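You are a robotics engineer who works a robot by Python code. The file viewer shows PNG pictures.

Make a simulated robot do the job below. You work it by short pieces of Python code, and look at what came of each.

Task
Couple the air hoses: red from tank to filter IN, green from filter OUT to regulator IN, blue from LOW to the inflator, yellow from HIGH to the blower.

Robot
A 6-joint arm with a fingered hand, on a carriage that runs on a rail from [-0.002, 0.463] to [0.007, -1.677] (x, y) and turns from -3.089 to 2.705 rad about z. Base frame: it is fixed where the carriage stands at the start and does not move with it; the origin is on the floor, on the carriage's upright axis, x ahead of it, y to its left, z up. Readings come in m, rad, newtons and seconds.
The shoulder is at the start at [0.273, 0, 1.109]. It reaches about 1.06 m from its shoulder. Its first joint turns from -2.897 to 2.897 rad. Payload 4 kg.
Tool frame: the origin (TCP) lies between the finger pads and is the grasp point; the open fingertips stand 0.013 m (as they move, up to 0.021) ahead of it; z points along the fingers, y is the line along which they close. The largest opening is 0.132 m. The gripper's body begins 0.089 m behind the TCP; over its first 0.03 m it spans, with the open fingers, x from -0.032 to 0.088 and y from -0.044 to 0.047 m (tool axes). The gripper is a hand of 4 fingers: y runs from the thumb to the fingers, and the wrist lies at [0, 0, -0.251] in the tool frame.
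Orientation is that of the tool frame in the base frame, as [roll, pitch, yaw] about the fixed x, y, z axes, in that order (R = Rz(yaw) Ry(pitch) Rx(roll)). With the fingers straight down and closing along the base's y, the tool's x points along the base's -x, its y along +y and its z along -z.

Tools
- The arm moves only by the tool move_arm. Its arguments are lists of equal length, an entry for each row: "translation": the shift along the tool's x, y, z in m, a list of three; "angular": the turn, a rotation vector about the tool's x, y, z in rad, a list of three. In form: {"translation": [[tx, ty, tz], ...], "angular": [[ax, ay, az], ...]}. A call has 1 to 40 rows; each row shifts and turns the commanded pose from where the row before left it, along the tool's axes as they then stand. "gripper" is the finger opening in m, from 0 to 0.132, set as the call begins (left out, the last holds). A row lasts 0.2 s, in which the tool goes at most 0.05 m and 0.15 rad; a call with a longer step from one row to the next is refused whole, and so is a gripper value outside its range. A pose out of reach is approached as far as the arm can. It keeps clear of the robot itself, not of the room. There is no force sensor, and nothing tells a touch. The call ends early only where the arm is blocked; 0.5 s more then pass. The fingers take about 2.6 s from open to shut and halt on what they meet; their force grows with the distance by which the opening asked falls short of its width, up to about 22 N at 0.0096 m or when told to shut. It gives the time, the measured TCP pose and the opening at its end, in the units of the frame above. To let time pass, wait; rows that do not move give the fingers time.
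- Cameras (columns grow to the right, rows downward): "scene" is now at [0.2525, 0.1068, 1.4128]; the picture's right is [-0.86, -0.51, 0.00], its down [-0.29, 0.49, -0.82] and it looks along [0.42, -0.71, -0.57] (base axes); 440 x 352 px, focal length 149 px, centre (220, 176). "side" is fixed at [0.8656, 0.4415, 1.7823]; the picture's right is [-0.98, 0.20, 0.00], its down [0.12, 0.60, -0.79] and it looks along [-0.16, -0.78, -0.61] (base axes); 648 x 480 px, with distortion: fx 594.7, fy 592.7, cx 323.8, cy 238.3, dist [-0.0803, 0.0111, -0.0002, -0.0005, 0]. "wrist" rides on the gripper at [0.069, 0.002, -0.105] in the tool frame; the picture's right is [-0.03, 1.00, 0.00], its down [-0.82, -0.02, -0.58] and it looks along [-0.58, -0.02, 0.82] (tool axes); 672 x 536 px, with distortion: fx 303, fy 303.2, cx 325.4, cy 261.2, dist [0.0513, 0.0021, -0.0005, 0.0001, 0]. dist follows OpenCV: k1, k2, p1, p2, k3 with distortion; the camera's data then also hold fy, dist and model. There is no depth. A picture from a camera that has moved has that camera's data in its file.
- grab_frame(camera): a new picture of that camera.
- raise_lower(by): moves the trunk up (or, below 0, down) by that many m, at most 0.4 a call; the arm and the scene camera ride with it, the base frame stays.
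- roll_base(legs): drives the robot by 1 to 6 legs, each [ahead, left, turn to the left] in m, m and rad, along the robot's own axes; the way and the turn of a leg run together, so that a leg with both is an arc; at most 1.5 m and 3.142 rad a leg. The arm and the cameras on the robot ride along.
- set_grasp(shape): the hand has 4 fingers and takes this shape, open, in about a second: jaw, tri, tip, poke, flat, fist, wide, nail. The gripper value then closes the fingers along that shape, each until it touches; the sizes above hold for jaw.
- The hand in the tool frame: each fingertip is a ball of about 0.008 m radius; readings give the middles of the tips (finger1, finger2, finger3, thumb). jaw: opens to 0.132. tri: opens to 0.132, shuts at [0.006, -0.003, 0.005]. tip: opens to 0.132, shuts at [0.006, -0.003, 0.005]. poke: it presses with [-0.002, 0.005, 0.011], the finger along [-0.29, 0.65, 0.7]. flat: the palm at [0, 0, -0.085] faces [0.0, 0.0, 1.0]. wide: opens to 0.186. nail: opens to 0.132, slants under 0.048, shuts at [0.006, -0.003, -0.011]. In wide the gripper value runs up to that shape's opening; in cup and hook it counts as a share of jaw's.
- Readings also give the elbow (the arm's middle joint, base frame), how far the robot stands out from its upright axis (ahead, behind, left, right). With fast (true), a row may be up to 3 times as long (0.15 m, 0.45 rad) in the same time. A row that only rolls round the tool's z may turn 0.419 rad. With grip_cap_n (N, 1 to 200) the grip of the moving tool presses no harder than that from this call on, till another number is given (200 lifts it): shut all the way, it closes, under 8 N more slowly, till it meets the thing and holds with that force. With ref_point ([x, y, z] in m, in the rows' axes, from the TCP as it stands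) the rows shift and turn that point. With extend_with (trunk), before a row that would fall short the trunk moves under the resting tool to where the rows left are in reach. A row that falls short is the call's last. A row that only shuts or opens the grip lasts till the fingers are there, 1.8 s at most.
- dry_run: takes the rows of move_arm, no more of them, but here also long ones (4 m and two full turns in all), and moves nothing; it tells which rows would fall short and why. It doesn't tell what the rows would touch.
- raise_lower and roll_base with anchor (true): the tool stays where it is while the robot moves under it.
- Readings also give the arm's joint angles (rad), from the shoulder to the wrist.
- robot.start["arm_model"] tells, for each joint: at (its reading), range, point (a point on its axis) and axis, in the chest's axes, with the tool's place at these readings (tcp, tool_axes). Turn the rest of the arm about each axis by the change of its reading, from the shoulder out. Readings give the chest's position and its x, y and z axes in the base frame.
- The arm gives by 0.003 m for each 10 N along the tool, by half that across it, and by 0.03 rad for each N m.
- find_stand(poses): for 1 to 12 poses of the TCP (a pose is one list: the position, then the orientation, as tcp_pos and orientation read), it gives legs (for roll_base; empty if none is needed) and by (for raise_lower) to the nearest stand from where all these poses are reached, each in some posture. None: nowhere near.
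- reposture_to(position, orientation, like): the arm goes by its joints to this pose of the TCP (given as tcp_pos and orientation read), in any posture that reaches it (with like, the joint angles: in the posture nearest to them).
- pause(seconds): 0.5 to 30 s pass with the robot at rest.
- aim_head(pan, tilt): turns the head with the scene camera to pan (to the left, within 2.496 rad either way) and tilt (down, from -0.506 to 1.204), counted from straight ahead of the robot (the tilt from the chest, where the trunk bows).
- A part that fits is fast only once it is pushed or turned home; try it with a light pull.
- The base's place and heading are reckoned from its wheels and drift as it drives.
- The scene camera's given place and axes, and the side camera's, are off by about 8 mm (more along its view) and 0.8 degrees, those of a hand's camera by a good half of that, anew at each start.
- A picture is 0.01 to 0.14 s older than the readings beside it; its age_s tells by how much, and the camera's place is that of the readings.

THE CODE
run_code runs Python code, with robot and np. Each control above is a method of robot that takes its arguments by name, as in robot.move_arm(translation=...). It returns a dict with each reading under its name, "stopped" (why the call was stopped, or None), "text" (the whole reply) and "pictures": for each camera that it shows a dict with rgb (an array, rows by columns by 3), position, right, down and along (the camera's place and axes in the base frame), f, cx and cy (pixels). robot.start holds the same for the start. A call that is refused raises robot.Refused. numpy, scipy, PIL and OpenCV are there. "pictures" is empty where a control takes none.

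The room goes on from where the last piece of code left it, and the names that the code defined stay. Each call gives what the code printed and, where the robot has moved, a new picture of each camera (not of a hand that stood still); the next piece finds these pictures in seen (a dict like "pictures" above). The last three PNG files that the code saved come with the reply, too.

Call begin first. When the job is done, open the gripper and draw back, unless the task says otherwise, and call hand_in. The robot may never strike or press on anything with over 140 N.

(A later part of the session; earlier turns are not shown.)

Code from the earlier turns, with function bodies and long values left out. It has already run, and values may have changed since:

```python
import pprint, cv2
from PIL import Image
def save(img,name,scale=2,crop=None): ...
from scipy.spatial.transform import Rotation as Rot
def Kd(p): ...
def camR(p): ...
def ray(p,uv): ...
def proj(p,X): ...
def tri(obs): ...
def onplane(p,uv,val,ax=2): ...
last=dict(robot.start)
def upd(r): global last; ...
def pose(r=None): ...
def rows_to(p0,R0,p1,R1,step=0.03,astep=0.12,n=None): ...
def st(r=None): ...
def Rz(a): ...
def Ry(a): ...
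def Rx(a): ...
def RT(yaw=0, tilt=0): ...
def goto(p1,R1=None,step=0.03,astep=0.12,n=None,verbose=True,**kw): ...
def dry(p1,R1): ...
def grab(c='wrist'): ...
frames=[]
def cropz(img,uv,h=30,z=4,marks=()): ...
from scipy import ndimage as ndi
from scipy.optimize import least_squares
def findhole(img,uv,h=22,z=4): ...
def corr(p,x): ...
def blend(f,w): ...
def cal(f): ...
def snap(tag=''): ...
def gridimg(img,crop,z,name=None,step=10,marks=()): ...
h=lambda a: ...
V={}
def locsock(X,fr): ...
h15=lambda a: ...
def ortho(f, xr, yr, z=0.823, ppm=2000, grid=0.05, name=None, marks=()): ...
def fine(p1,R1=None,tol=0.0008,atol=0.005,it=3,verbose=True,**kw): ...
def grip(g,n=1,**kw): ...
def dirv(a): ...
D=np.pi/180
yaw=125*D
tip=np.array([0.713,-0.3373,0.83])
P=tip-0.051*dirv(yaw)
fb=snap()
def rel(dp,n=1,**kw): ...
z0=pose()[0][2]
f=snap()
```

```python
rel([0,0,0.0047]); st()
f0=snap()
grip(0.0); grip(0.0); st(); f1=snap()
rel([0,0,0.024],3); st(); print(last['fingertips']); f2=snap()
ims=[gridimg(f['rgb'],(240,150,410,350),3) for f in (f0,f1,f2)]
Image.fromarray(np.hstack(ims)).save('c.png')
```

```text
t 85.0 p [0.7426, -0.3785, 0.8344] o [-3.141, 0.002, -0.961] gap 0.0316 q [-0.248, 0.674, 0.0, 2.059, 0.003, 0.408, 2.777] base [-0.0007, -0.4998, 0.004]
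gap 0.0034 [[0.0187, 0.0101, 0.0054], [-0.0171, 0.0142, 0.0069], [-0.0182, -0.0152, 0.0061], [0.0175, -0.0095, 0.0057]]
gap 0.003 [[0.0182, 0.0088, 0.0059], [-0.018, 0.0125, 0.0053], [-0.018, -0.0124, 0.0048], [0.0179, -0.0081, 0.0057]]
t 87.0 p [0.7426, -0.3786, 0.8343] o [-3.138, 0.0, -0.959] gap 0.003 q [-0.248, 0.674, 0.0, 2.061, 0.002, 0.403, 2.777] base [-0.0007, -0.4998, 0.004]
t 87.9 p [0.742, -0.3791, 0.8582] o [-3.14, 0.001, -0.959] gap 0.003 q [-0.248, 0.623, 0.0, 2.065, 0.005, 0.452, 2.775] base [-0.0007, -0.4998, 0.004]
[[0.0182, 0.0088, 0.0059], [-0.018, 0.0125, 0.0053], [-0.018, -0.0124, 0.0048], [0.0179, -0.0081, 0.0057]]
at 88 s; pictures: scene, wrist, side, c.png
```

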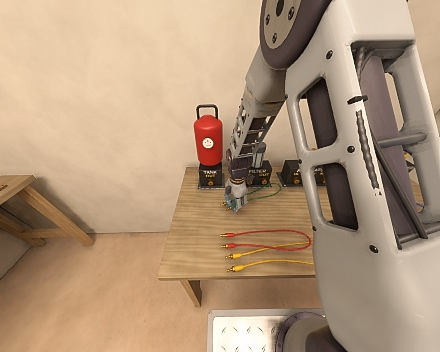

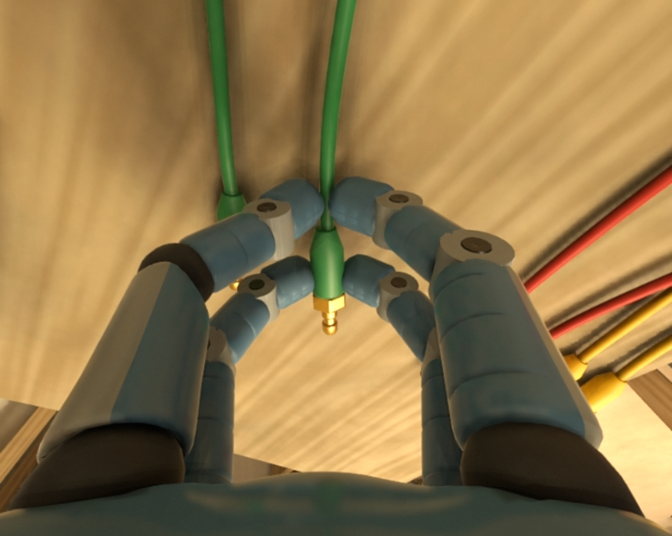

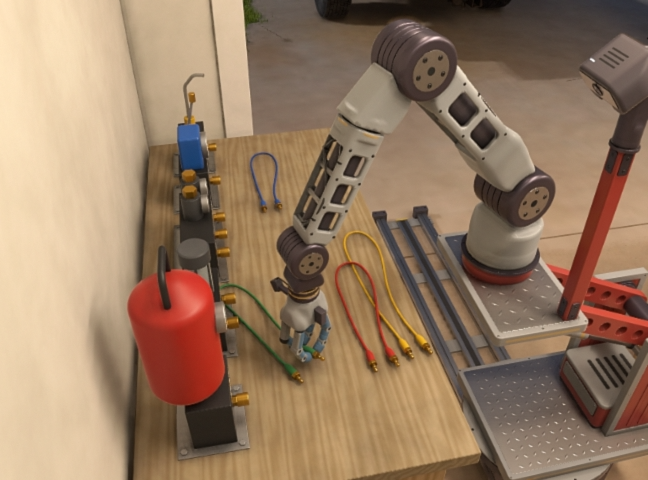

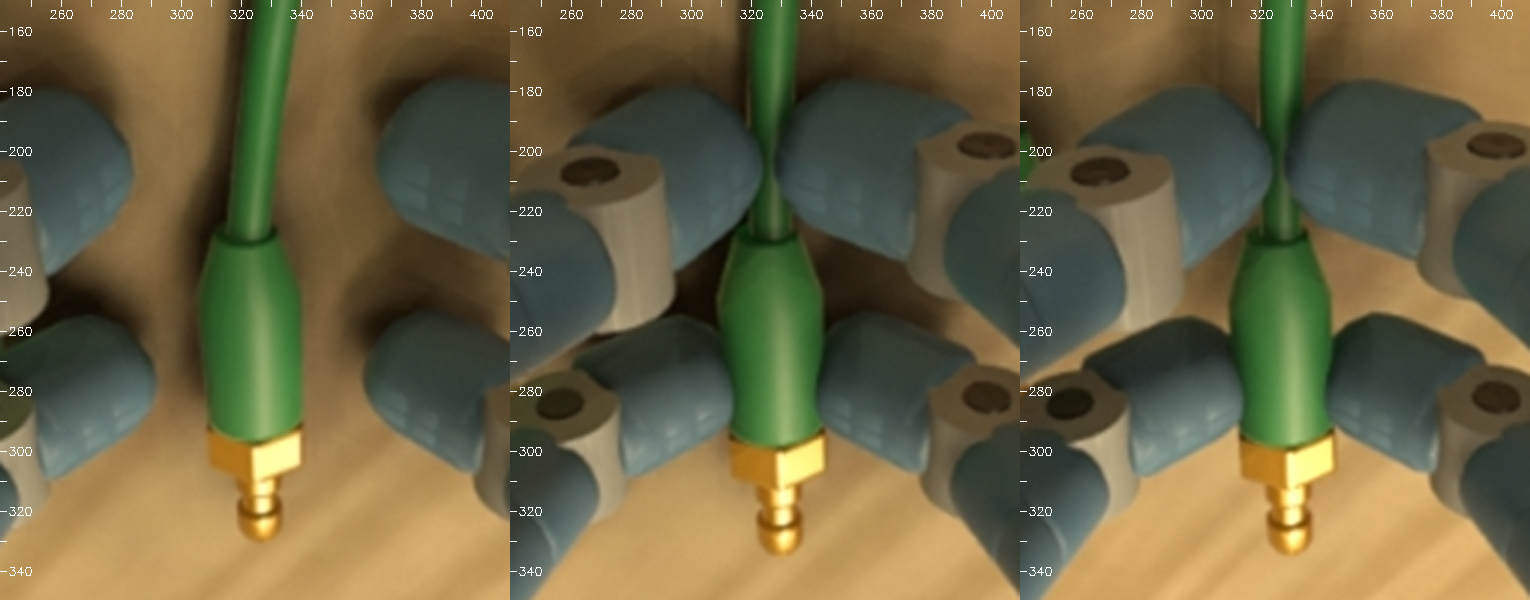

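```python
def path(wps,step=0.025,astep=0.12,**kw):
    p0,R0=pose(); T=[];A=[]
    for p1,R1 in wps:
        p1=np.array(p1,float); t,a=rows_to(p0,R0,p1,R1,step,astep); T+=t;A+=a;p0,R0=p1,R1
    for i in range(0,len(T),40):
        r=upd(robot.move_arm(translation=T[i:i+40],angular=A[i:i+40],**kw))
        if r.get('stopped'): break
    p,R=pose(); print('err',p-p0,Rot.from_matrix(R@R0.T).as_rotvec()); st(); return r
Fgrasp=(f0,f1,f2)
path([([0.72,-0.38,0.92],RT(140*D)),([0.67,-0.45,0.95],RT(190*D)),([0.66,-0.60,0.95],RT(240*D)),([0.66,-0.80,0.93],RT(262*D))]);
```

```text
err [-0.0015 -0.0004  0.0013] [ 0.0008 -0.0017 -0.0062]
t 93.9 p [0.6585, -0.8004, 0.9313] o [3.14, -0.001, 1.425] gap 0.0026 q [0.67, 0.496, 0.0, 2.021, 0.005, 0.625, -0.529] base [-0.0007, -0.4998, 0.004]
at 94 s; pictures: scene, wrist, side
```

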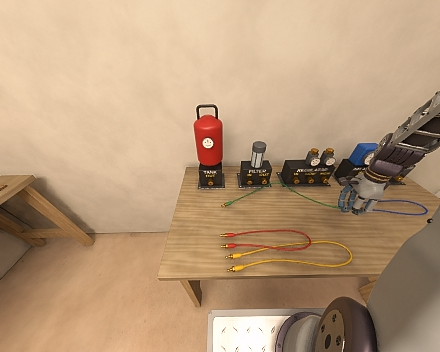

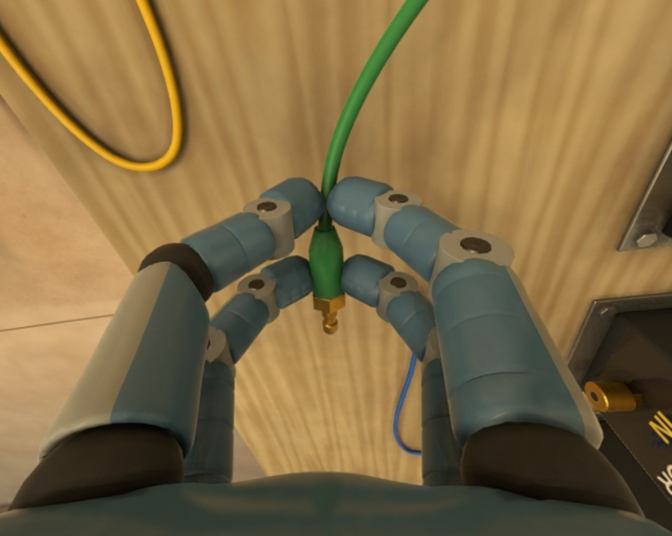

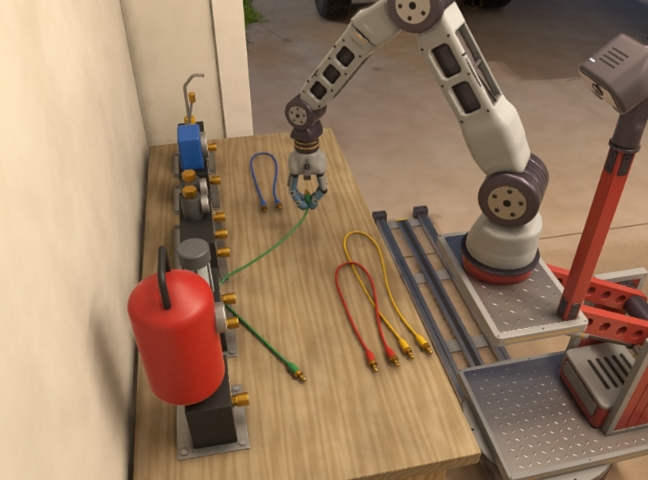

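```python
path([([0.65,-0.98,0.90],RT(262*D))]);
upd(robot.roll_base(legs=[[0,-0.08,0]])); st()
```

```text
err [ 0.0024  0.0018 -0.001 ] [-0.0002 -0.0016  0.0038]
t 96.1 p [0.6524, -0.9782, 0.899] o [3.14, 0.0, 1.435] gap 0.0 q [0.908, 0.754, 0.0, 1.609, 0.002, 0.777, -0.773] base [-0.0007, -0.4998, 0.004]
t 97.3 p [0.6525, -1.0595, 0.8994] o [3.14, 0.0, 1.435] gap 0.0 q [0.906, 0.754, 0.0, 1.611, 0.002, 0.777, -0.771] base [-0.0005, -0.5764, -0.004]
at 97 s; pictures: scene, wrist, side
```

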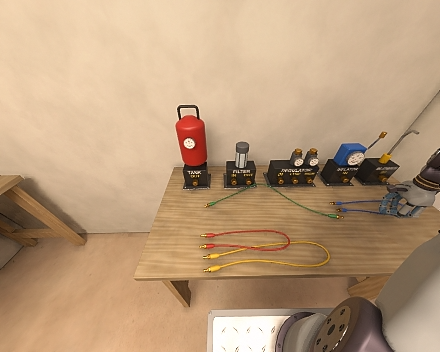

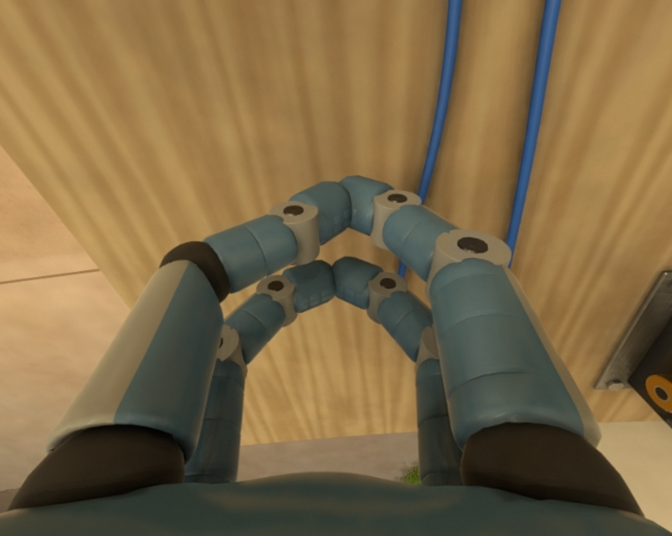

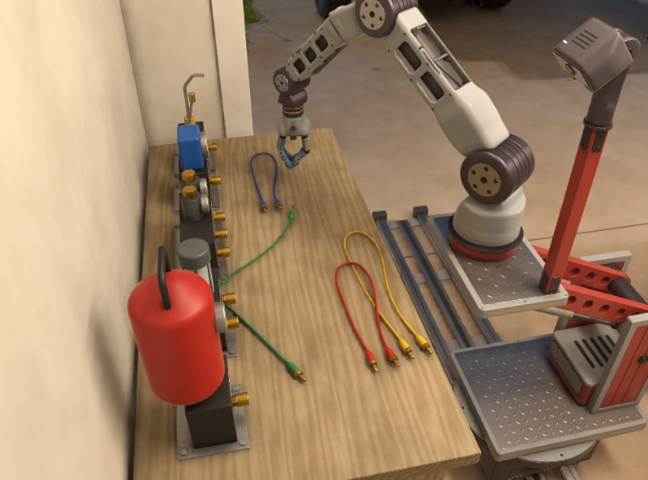

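```python
grip(0.132)
path([([0.68,-0.80,0.98],RT(270*D)),([0.74,-0.62,0.98],RT(360*D))])
fine([0.80,-0.60,0.90],RT(0),it=1); f=snap(); save(f['rgb'],'w.png',2)
gridimg(f['rgb'],(250,260,450,400),6,'c.png');
```

```text
gap 0.131 [[0.0181, 0.0743, 0.0048], [-0.0188, 0.0731, 0.0057], [-0.0178, -0.0738, 0.0045], [0.0181, -0.0742, 0.0055]]
err [0.0008 0.0005 0.001 ] [-0.0036  0.003   0.0016]
t 104.7 p [0.7408, -0.6195, 0.981] o [-3.138, -0.003, -3.14] gap 0.131 q [0.086, 0.374, 0.0, 2.056, -0.005, 0.716, -1.655] base [-0.0006, -0.5769, -0.004]
err [-0.0011 -0.0009 -0.0014] [-0.0006 -0.002  -0.0016]
t 106.4 p [0.7989, -0.6009, 0.8986] o [-3.141, 0.002, 3.14] gap 0.131 q [0.042, 0.606, 0.0, 1.92, -0.005, 0.614, -1.607] base [-0.0005, -0.5769, -0.004]
at 106 s; pictures: scene, wrist, side, w.png, c.png
```

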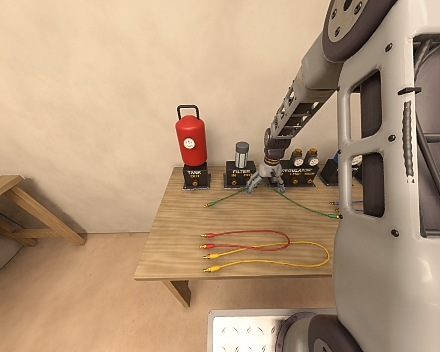

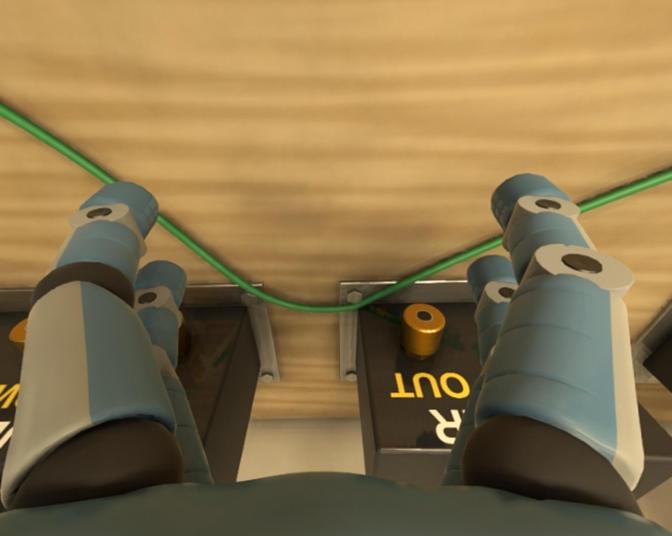

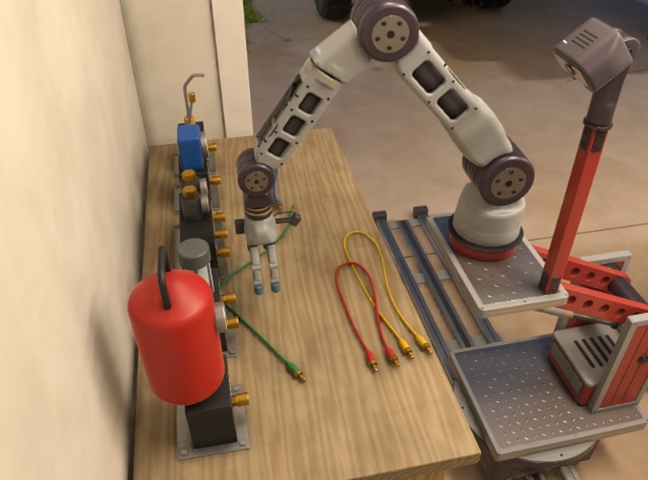

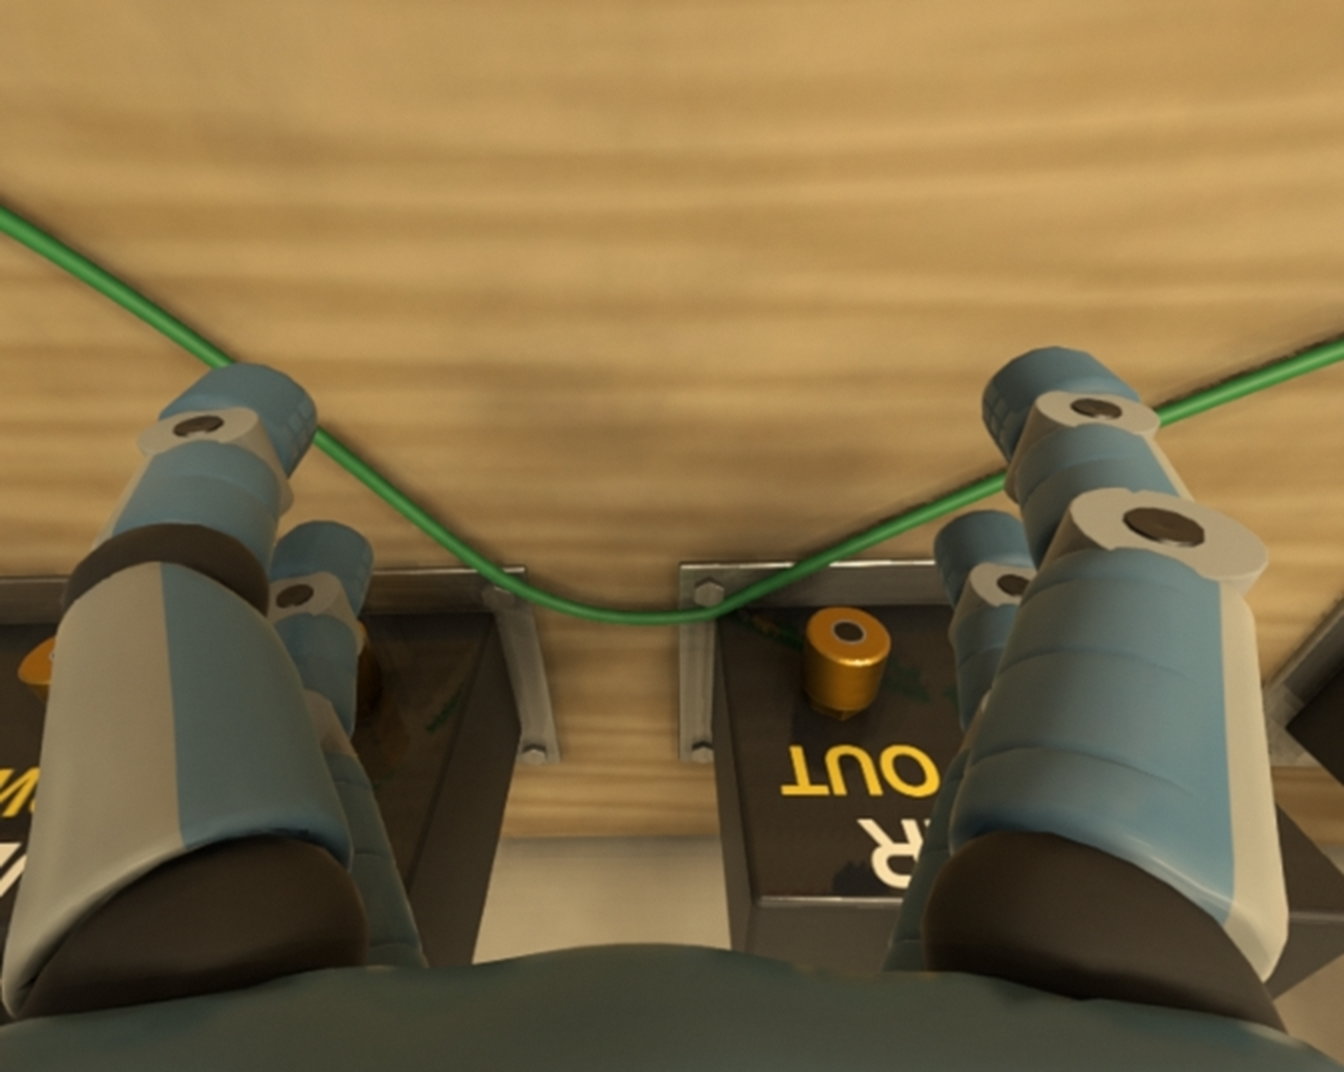

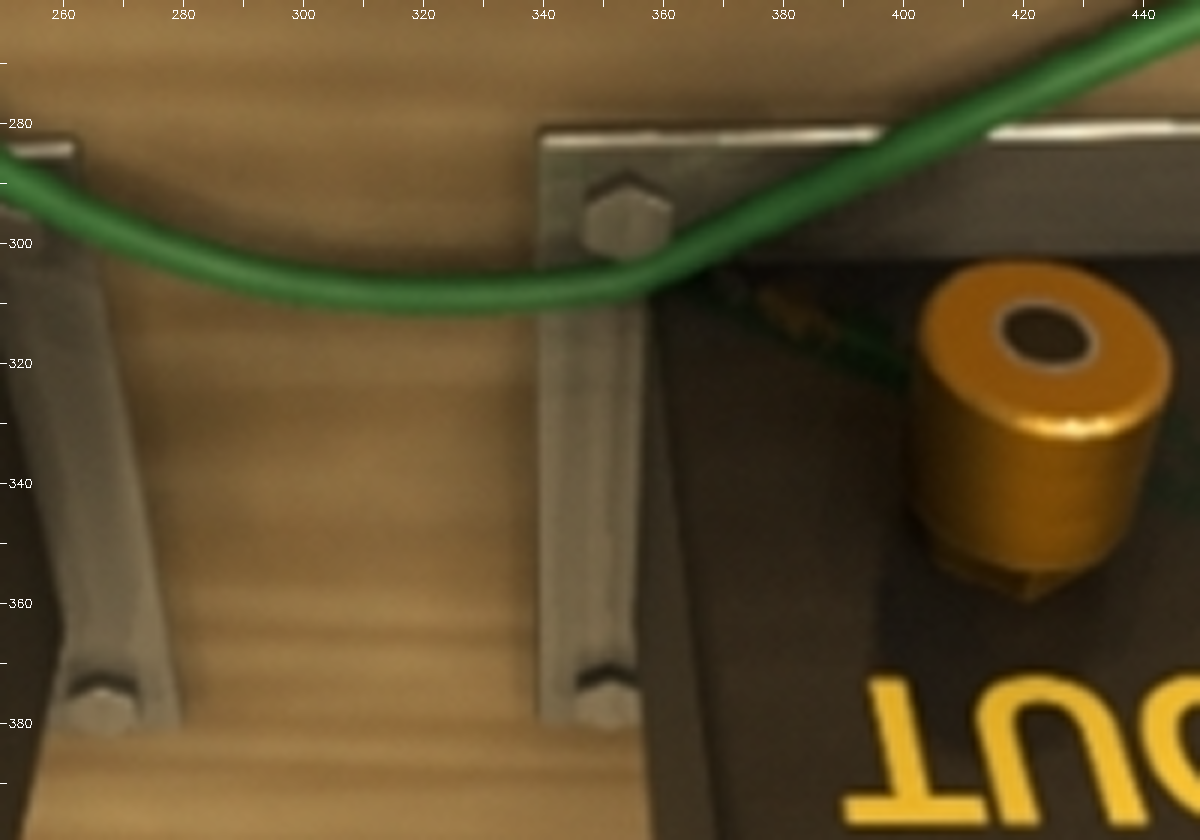

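```python
fsnag=f
print('snag',onplane(f,(357,305),0.827),'bolt',onplane(f,(354,296.5),0.828))
goto([0.74,-0.70,0.98],RT(0)); goto([0.70,-0.80,1.02],RT(0,-0.1)); f=snap()
ortho(f,(0.58,0.93),(-1.0,-0.55),z=0.828,ppm=2500,name='o.png');
```

```text
snag [ 0.9011 -0.5788  0.827 ] bolt [ 0.8909 -0.5817  0.828 ]
err [0.0016 0.001  0.0032] [ 0.0006 -0.004  -0.0016]
t 107.8 p [0.7416, -0.699, 0.9832] o [3.141, 0.004, 3.14] gap 0.131 q [0.253, 0.391, 0.0, 2.016, 0.0, 0.733, -1.822] base [-0.0005, -0.5769, -0.004]
err [ 0.0015 -0.0027 -0.0008] [-0.0026  0.004   0.0069]
t 109.1 p [0.7015, -0.8027, 1.0192] o [-3.139, -0.104, -3.135] gap 0.131 q [0.461, 0.382, 0.0, 1.909, -0.059, 0.942, -1.998] base [-0.0005, -0.5768, -0.004]
at 109 s; pictures: scene, wrist, side, o.png
```

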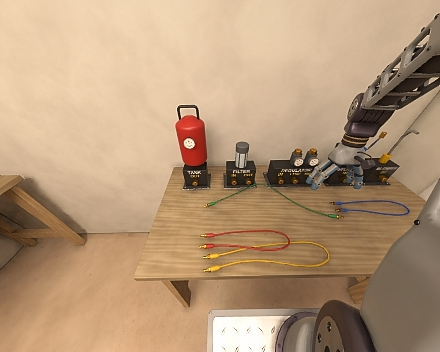

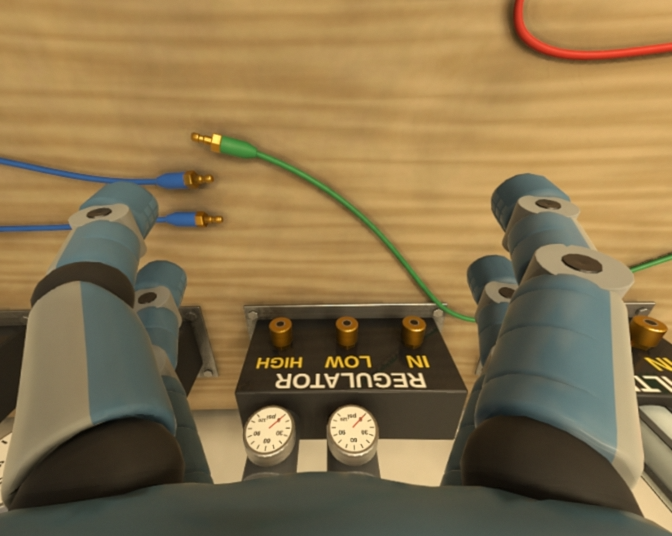

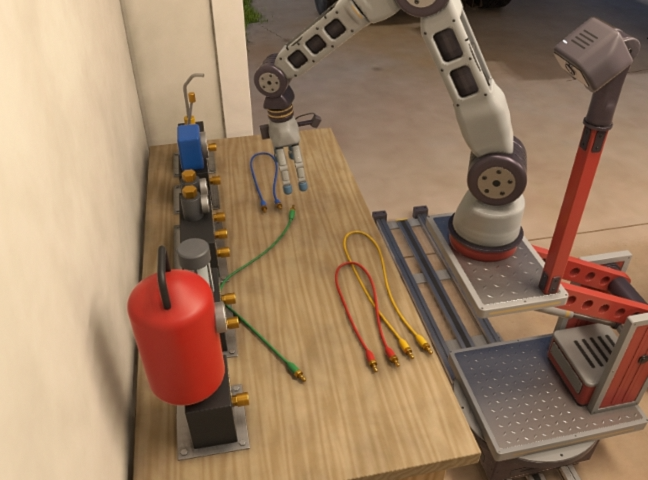

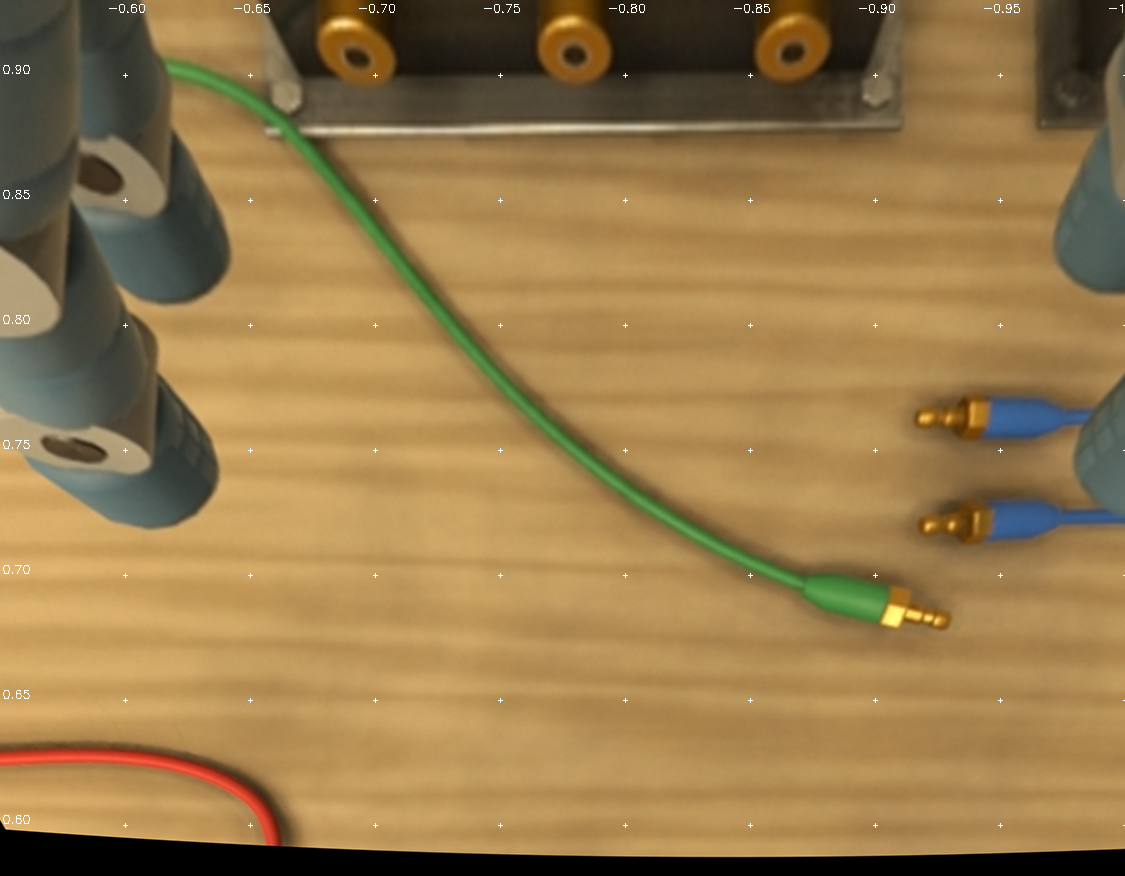

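```python
PROF=dict(rb=0.00375,s1=0.026,s2=0.047,s3=0.058,R=0.0074,r3=0.0043)
def axis_from(yw,pt): return np.array([np.cos(yw)*np.cos(pt),np.sin(yw)*np.cos(pt),np.sin(pt)])
def contour(f,x,pr=PROF):
    # x: tip xyz, yaw, pitch -> 3D outline points and 3D outward offsets
    tip=x[:3];a=axis_from(x[3],x[4]);o=f['position'];P=[];N=[];tag=[]
    c=tip-pr['rb']*a; v=(c-o)/np.linalg.norm(c-o); e1=a-(a@v)*v; e1/=np.linalg.norm(e1); e2=np.cross(v,e1)
    for t in np.linspace(-1.5,1.5,11):
        n=np.cos(t)*e1+np.sin(t)*e2; P.append(c+pr['rb']*n);N.append(n);tag.append(0)
    def side(s,r,slope,tg):
        c=tip-s*a; w=o-c; wa=w@a; wp=w-wa*a; L=np.linalg.norm(wp); u=wp/L; b=np.cross(a,u)
        cs=np.clip((r+slope*(-wa))/L,-1,1)
        for sg in (1,-1):
            n=cs*u+sg*np.sqrt(1-cs*cs)*b; P.append(c+r*n);N.append(n);tag.append(tg)
    for s_ in np.linspace(pr['s1']+0.001,pr['s2']-0.001,9): side(s_,pr['R'],0,1)
    sl=(pr['r3']-pr['R'])/(pr['s3']-pr['s2'])
    for s_ in np.linspace(pr['s2']+0.002,pr['s3']-0.001,5): side(s_,pr['R']+sl*(s_-pr['s2']),sl,2)
    c=tip-pr['s1']*a; wp=(o-c)-((o-c)@a)*a; u=wp/np.linalg.norm(wp); b=np.cross(a,u)
    for t in np.linspace(-0.9,0.9,9):
        P.append(c+pr['R']*(np.cos(t)*u+np.sin(t)*b));N.append(a);tag.append(3)
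    return np.array(P),np.array(N),np.array(tag)
def edges(f,x,rng,pr=PROF):
    P,N,tag=contour(f,x,pr); uv=proj(f,P); n=proj(f,P+1e-4*N)-uv; n/=np.linalg.norm(n,axis=1)[:,None]
    im=f['rgb'].astype(np.float32); ts=np.arange(-rng-1,rng+1.01,0.25); Q=[];Wt=[]
    for p,d,tg in zip(uv,n,tag):
        pts=p+ts[:,None]*d
        col=np.stack([ndi.map_coordinates(im[...,k],[pts[:,1],pts[:,0]],order=1) for k in range(3)],1)
        ch=col/(col.sum(1,keepdims=True)+30)*400
        if tg==0: ch=np.hstack([ch,col*0.3])
        g=np.linalg.norm(ch[6:]-ch[:-6],axis=1); tt=ts[3:-3]
        g2=g*np.exp(-0.5*(tt/(rng*1.2))**2); i=np.argmax(g2)
        m=(abs(tt-tt[i])<=1.0); wv=np.clip(g[m]-0.5*g[i],0,None); t0=(tt[m]*wv).sum()/max(wv.sum(),1e-6)
        Q.append(p+t0*d);Wt.append(min(1,g[i]/15))
    return np.array(Q),n,np.array(Wt),tag
def fitplug(fl,x0,prior=None,rngs=(6,4,2.5,2),pr=PROF):
    x=np.array(x0,float)
    for rng in rngs:
        E=[edges(f,x,rng,pr) for f in fl]
        def rs(x):
            r=[((proj(f,contour(f,x,pr)[0])-Q)*n).sum(1)*w for f,(Q,n,w,_) in zip(fl,E)]
            return np.concatenate(r+([prior(x)] if prior else []))
        so=least_squares(rs,x,loss='soft_l1',f_scale=0.5,x_scale=[.001,.001,.001,.03,.03]); x=so.x
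    return x,np.median(abs(so.fun))
def showplug(f,x,hh=70,z=5,extra=()):
    uv=proj(f,contour(f,x)[0]); c=uv.mean(0).astype(int); crop=(max(0,c[0]-hh),max(0,c[1]-hh),c[0]+hh,c[1]+hh)
    im=gridimg(f['rgb'],crop,z,marks=extra)
    for q in uv: cv2.circle(im,tuple(np.round((q-crop[:2]+0.5)*z-0.5).astype(int).tolist()),1,(255,255,255),-1)
    return im
def hcat(ims,name):
    H=max(i.shape[0] for i in ims)
    Image.fromarray(np.hstack([np.pad(i,((0,H-i.shape[0]),(0,0),(0,0))) for i in ims])).save(name)
def ontable(x):
    a=axis_from(x[3],x[4]); return np.array([(x[2]-0.036*a[2]-0.829)/0.0004,(x[4]-0.04)/0.06])
xg=np.array([0.682,-0.930,0.830,-104.5*D,0.03])
f_hi=f
def grasp_pose(x,sg=0.052,z=0.87):
    P=x[:3]-sg*axis_from(x[3],x[4]); return np.array([P[0],P[1],z]),RT(x[3])
P,Rg=grasp_pose(xg); fine(P,Rg,it=1); grip(0.04); f=snap()
xg,m=fitplug([f,f_hi],xg,ontable); print(xg,m)
xo,m=fitplug([Fgrasp[0]],[0.7135,-0.3365,0.832,125*D,0.05],ontable); print(xo,m)
hcat([showplug(f,xg,60,4),showplug(f_hi,xg,60,4),showplug(Fgrasp[0],xo,60,4)],'c.png')
```

```text
err [-0.0011 -0.0006 -0.0003] [ 0.0012  0.0044 -0.0037]
t 113.2 p [0.6939, -0.8803, 0.8697] o [-3.137, 0.0, 1.314] gap 0.131 q [0.625, 0.653, 0.0, 1.946, -0.002, 0.548, -0.367] base [-0.0006, -0.5769, -0.004]
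gap 0.0383 [[0.0176, 0.0268, 0.0052], [-0.0182, 0.0269, 0.0046], [-0.019, -0.0275, 0.0056], [0.0183, -0.0279, 0.004]]
[ 0.6794 -0.9209  0.8389 -1.8502  0.092 ] 0.6418522647748104
[ 0.7152 -0.336   0.8253  2.1948 -0.1078] 0.43337019532052845
at 116 s; pictures: scene, wrist, side, c.png
```

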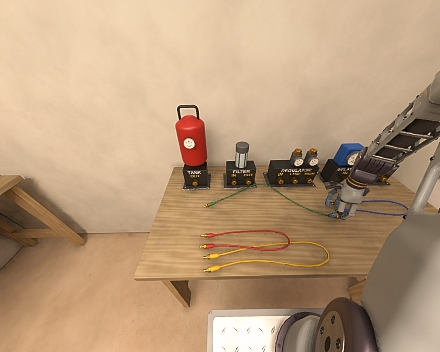

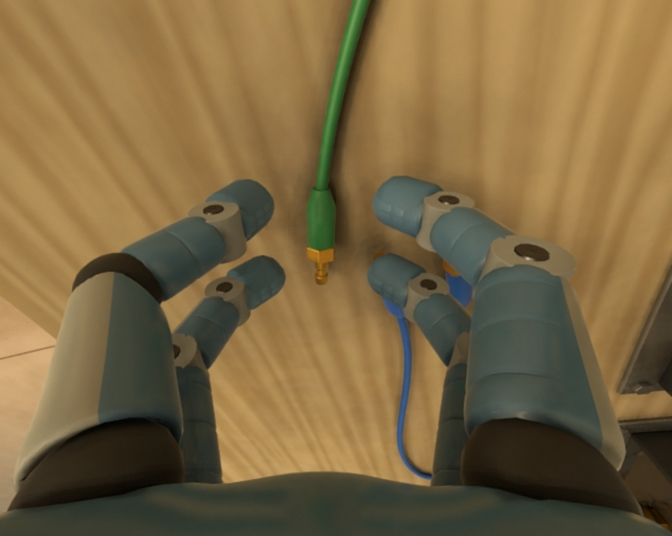

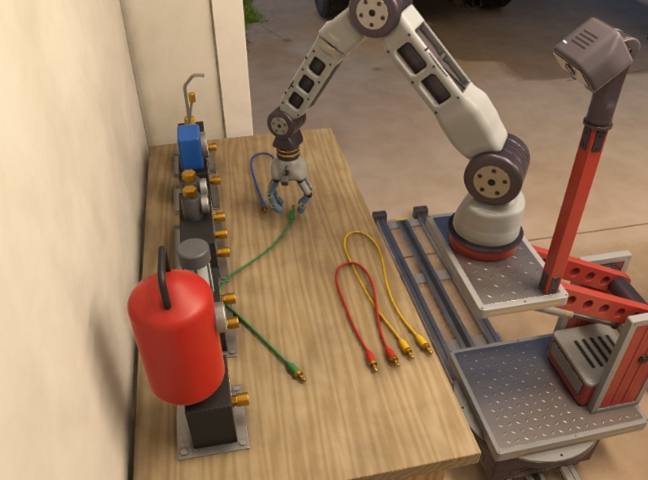

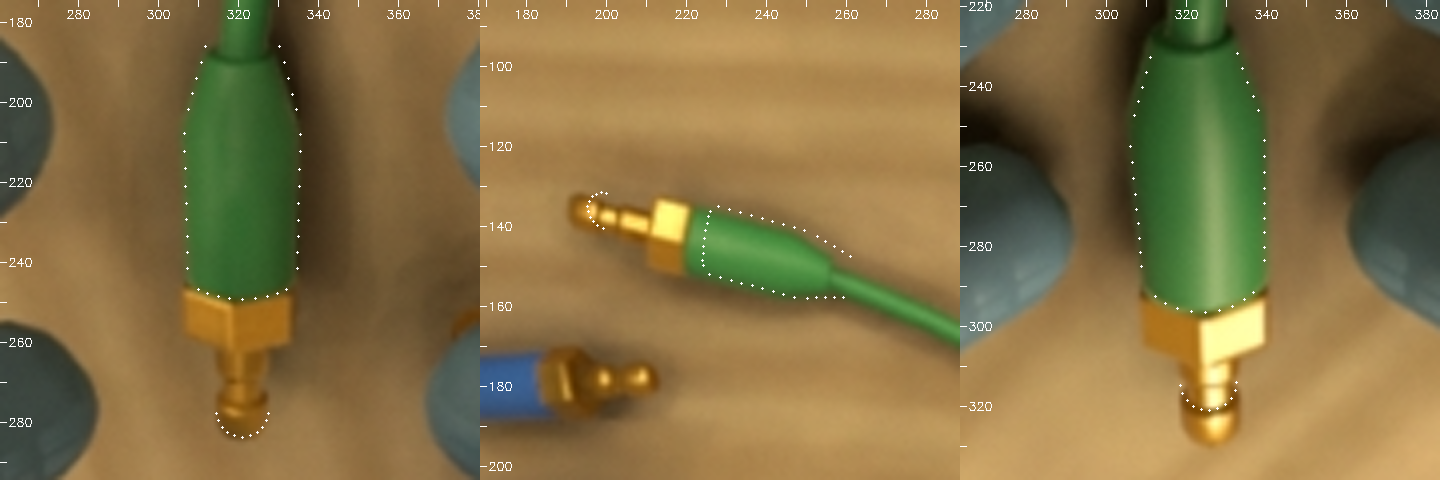

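```python
B,e=tri([(f,(321,277.5)),(f_hi,(194.3,136))]);print(B,e)
Tl,e=tri([(f,(321.3,185.5)),(f_hi,(256.5,151.5))]);print(Tl,e,np.linalg.norm(B-Tl))
a=(B-Tl)/np.linalg.norm(B-Tl); xg=np.r_[B+0.00375*a,np.arctan2(a[1],a[0]),np.arcsin(a[2])]; print(xg)
fbb,fcc=cal(frames[1]),cal(frames[2])
xb=np.array([0.7618,-0.9152,0.8302,np.pi/2+0.02,0.03])
xo=np.array([0.713,-0.3373,0.8325,125*D,0.07])
sets=[([f,f_hi],xg),([fbb],xb),([V['f2'],V['f3'],V['f4']],xo)]
keys=['rb','s1','s2','R','r3']
pr=dict(PROF); xs=[x.copy() for _,x in sets]
for rng in (3,2.5,2,1.5,1.5):
    E=[[edges(ff,x,rng,pr) for ff in fl] for (fl,_),x in zip(sets,xs)]
    def rs(v):
        p2=dict(pr); p2.update(dict(zip(keys,v[:5]))); r=[]
        for k,((fl,_),Ek) in enumerate(zip(sets,E)):
            x=v[5+5*k:10+5*k]
            for ff,(Q,n,w,_) in zip(fl,Ek): r.append(((proj(ff,contour(ff,x,p2)[0])-Q)*n).sum(1)*w)
        r.append([(v[12]-0.8302)/0.0002,(v[14]-0.03)/0.02]); return np.concatenate(r)
    so=least_squares(rs,np.r_[[pr[k] for k in keys],np.concatenate(xs)],loss='soft_l1',f_scale=0.5,x_scale=[.001]*5+[.001,.001,.001,.03,.03]*3)
    pr.update(dict(zip(keys,so.x[:5]))); xs=list(so.x[5:].reshape(-1,5))
print(pr,np.array(xs),np.median(abs(so.fun)))
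PROF.update(pr)
hcat([showplug(f,xs[0],60,3),showplug(f_hi,xs[0],45,4),showplug(fbb,xs[1],45,4),showplug(V['f2'],xs[2],70,3)],'c.png')
```

```text
[ 0.6798 -0.9235  0.8325] [0.0016 0.0016]
[ 0.6947 -0.8705  0.825 ] [0.0013 0.0013] 0.055585405365727036
[ 0.6788 -0.9271  0.833  -1.8448  0.136 ]
{'rb': np.float64(0.002325426306123979), 's1': np.float64(0.025137332309902543), 's2': np.float64(0.05061330210907027), 's3': 0.058, 'R': np.float64(0.0072158692660803025), 'r3': np.float64(0.003755071502375152)} [[ 0.6795 -0.9197  0.8417 -1.8561  0.1646]
 [ 0.7613 -0.9165  0.8302  1.5773  0.0323]
 [ 0.7128 -0.3391  0.8351  2.2454  0.2207]] 0.42721763205069097
at 116 s; pictures: c.png
```

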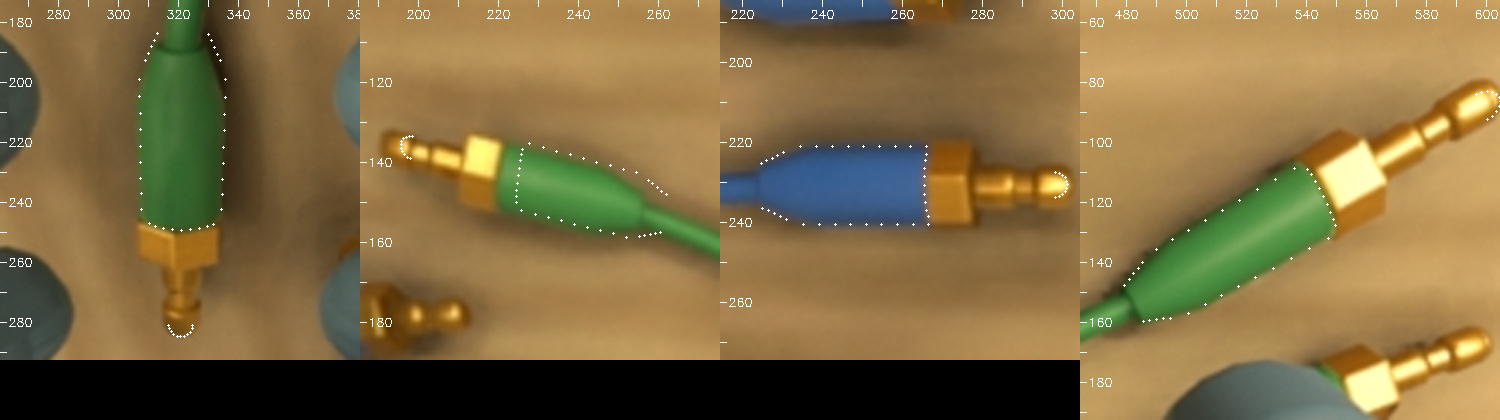

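```python
def plug_from(f,ball,tail,zb=0.831,zt=0.828):
    B=onplane(f,ball,zb);T=onplane(f,tail,zt); a=(B-T)/np.linalg.norm(B-T)
    print('ball',B,'tail',T,'len',np.linalg.norm(B-T),'yaw',np.arctan2(a[1],a[0])/D)
    return np.r_[B+0.00375*a,np.arctan2(a[1],a[0]),np.arcsin(a[2])]
def pick(x,sg=0.052,op=0.03,zt=0.8345):
    P,Rg=grasp_pose(x,sg,0.848); grip(op); fine(P,Rg,step=0.012,it=2,tol=0.001)
    rel([0,0,zt-0.0005-pose()[0][2]],3); st(); a=snap()
    grip(0.0); grip(0.0); b=snap()
    rel([0,0,0.024],3); st(); c=snap()
    hcat([gridimg(f['rgb'],(260,170,400,350),3) for f in (a,b,c)],'c.png'); return a,b,c
xg=plug_from(f,(321,277.5),(321.3,185.5))
G=pick(xg)
```

```text
ball [ 0.6786 -0.9232  0.831 ] tail [ 0.6945 -0.8681  0.828 ] len 0.05741109323055198 yaw -106.16217791691646
gap 0.0288 [[0.0183, 0.0223, 0.0051], [-0.0179, 0.0203, 0.0056], [-0.0188, -0.0207, 0.0053], [0.0185, -0.0216, 0.0046]]
err [-0.0006 -0.0012 -0.0011] [-0.0037  0.0017 -0.0007]
t 118.7 p [0.6914, -0.8781, 0.8469] o [-3.141, 0.004, 1.288] gap 0.0299 q [0.621, 0.688, 0.0, 1.965, -0.007, 0.487, -0.332] base [-0.0006, -0.5769, -0.004]
t 119.6 p [0.6921, -0.8773, 0.8336] o [-3.141, 0.004, 1.288] gap 0.0299 q [0.621, 0.712, 0.0, 1.963, -0.007, 0.464, -0.333] base [-0.0006, -0.5769, -0.004]
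gap 0.0002 [[0.0179, 0.01, 0.0067], [-0.0175, 0.013, 0.0046], [-0.0179, -0.0138, 0.0047], [0.0175, -0.0074, 0.0067]]
gap 0.0002 [[0.0187, 0.008, 0.0059], [-0.0189, 0.0116, 0.006], [-0.0181, -0.0122, 0.0038], [0.0175, -0.0074, 0.0067]]
t 122.9 p [0.6924, -0.8777, 0.8572] o [-3.141, 0.004, 1.288] gap 0.0002 q [0.621, 0.667, 0.0, 1.965, -0.007, 0.508, -0.333] base [-0.0005, -0.5769, -0.004]
at 123 s; pictures: scene, wrist, side, c.png
```

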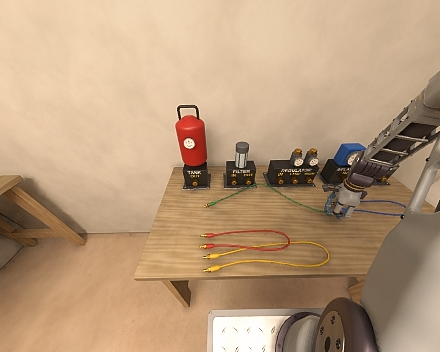

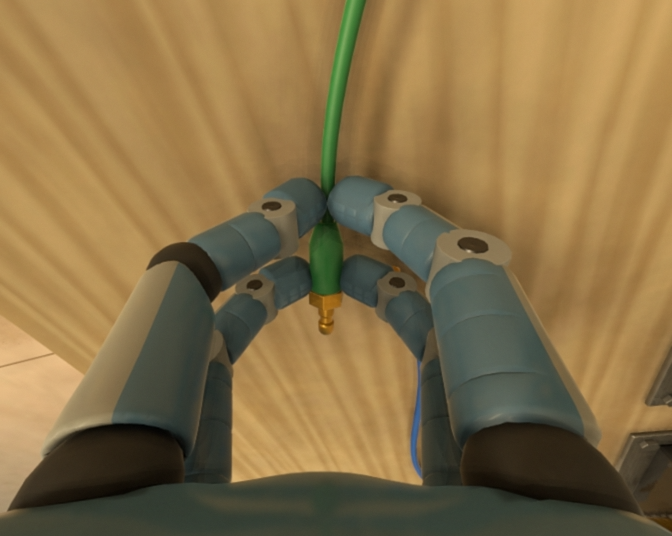

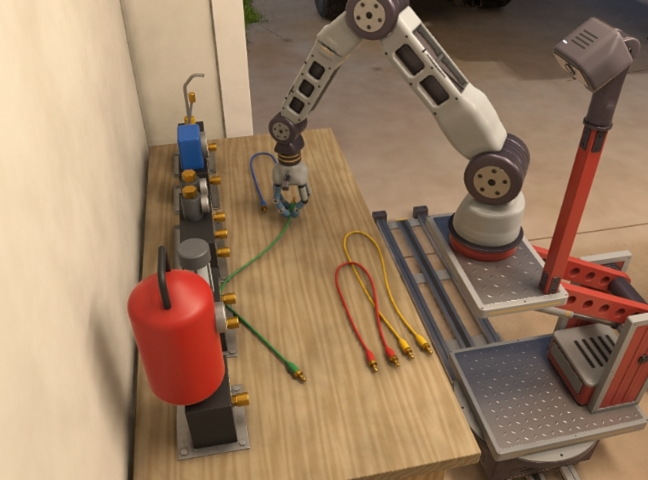

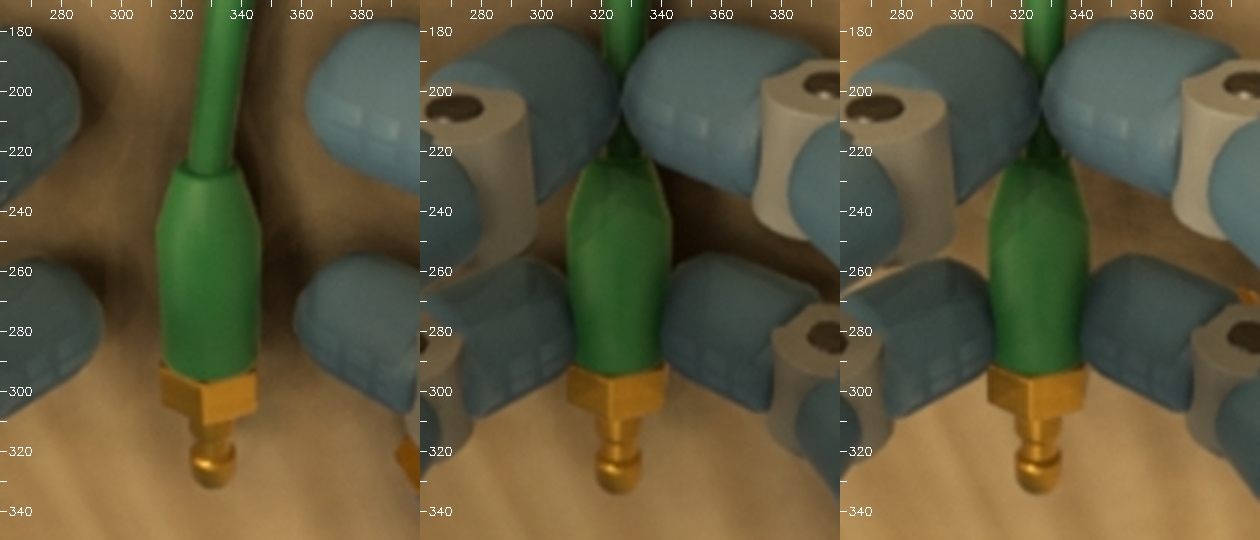

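```python
S=np.array([0.899,-0.58,0.827])
def sph(az,el,r): return S+r*axis_from(az*D,el*D)
def drypath(wps):
    p0,R0=pose(); T=[];A=[]
    for p1,R1 in wps:
        p1=np.array(p1,float); t,a=rows_to(p0,R0,p1,R1,0.05,0.15); T+=t;A+=a;p0,R0=p1,R1
    print(len(T),robot.dry_run(translation=T,angular=A)['text'])
wps=[(sph(-125,25,0.345),RT(-110*D,25*D)),(sph(-120,50,0.34),RT(-90*D,50*D)),(sph(-110,70,0.335),RT(-60*D,70*D)),(sph(-90,82,0.335),RT(-45*D,85*D))]
drypath(wps+[(sph(-90,82,0.45),RT(-45*D,85*D))])
```

```text
18 every row is in reach
fingertips at the last pose, as now bent (base frame): [[0.909, -0.639, 1.255], [0.912, -0.639, 1.291], [0.895, -0.655, 1.291], [0.898, -0.651, 1.255]]
at 125 s; pictures: scene, wrist, side
```

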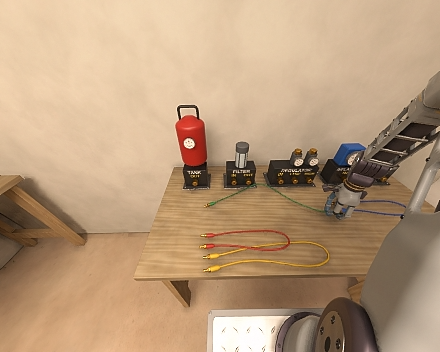

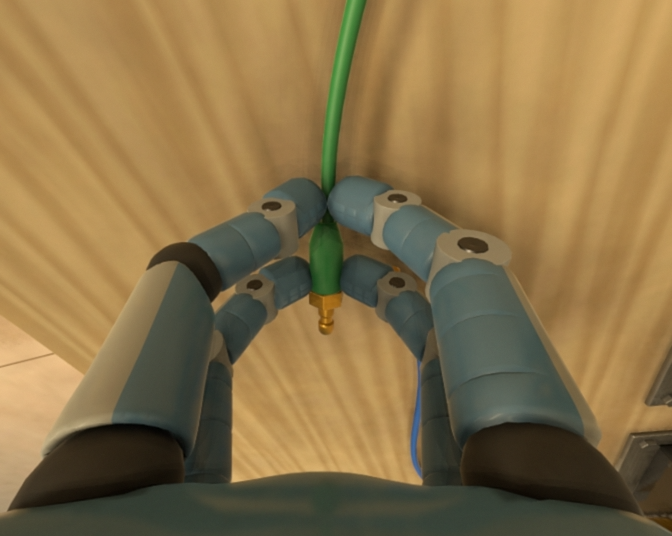

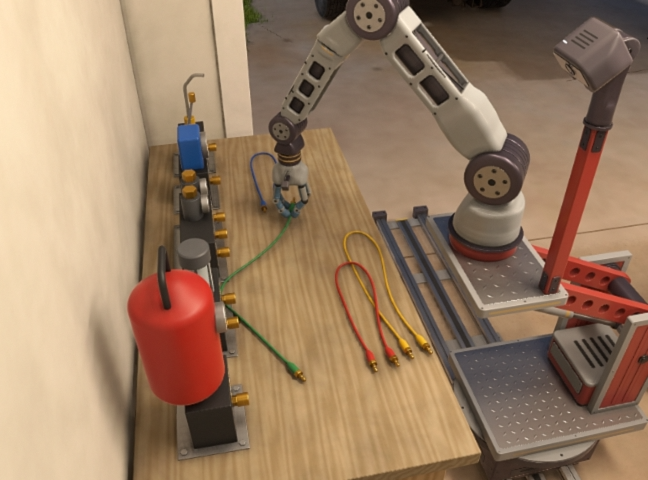

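```python
path(wps,step=0.02,astep=0.08);
```

```text
err [0.0006 0.0005 0.0012] [ 0.0026 -0.0019 -0.0067]
t 133.1 p [0.8996, -0.6261, 1.1599] o [3.105, 1.483, 2.313] gap 0.0002 q [-0.283, 0.459, 0.0, 2.091, -1.946, 1.227, 1.025] base [-0.0006, -0.5769, -0.004]
at 133 s; pictures: scene, wrist, side
```

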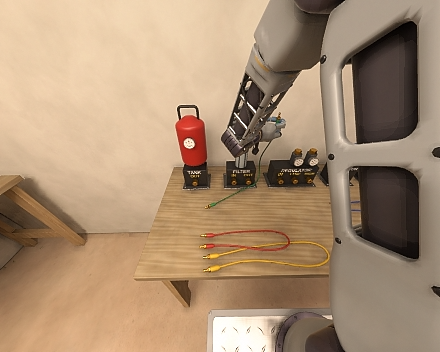

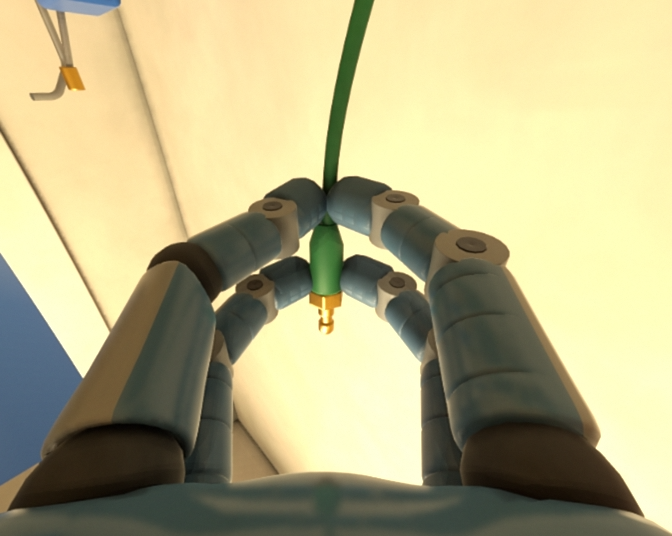

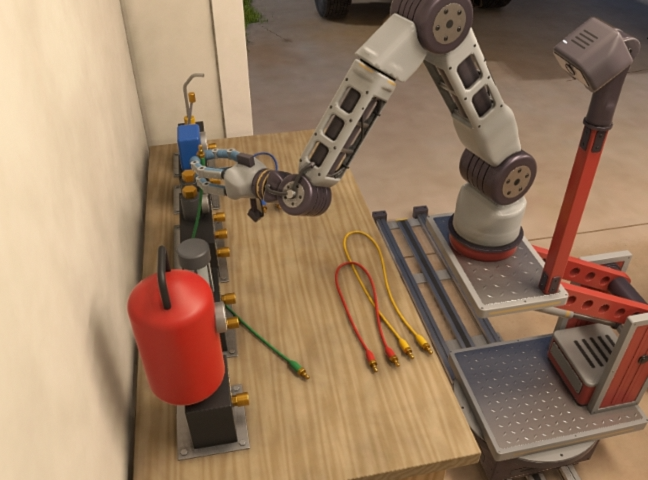

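```python
ims=[];ims2=[]
for i in range(4):
    rel([0,-0.001,0.01],2); print(last['tcp_pos'],last['orientation'])
    w=grab('wrist'); ims.append(gridimg(w['rgb'],(280,190,380,350),3))
    ims2.append(gridimg(grab('scene')['rgb'],(200,120,290,215),4))
hcat(ims,'c.png');hcat(ims2,'d.png')
```

```text
[0.9004, -0.6285, 1.1698] [3.105, 1.481, 2.313]
[0.8996, -0.6307, 1.1796] [3.093, 1.481, 2.298]
[0.9006, -0.6309, 1.1885] [3.107, 1.481, 2.315]
[0.8993, -0.6295, 1.1986] [3.115, 1.479, 2.323]
at 136 s; pictures: scene, wrist, side, c.png, d.png
```

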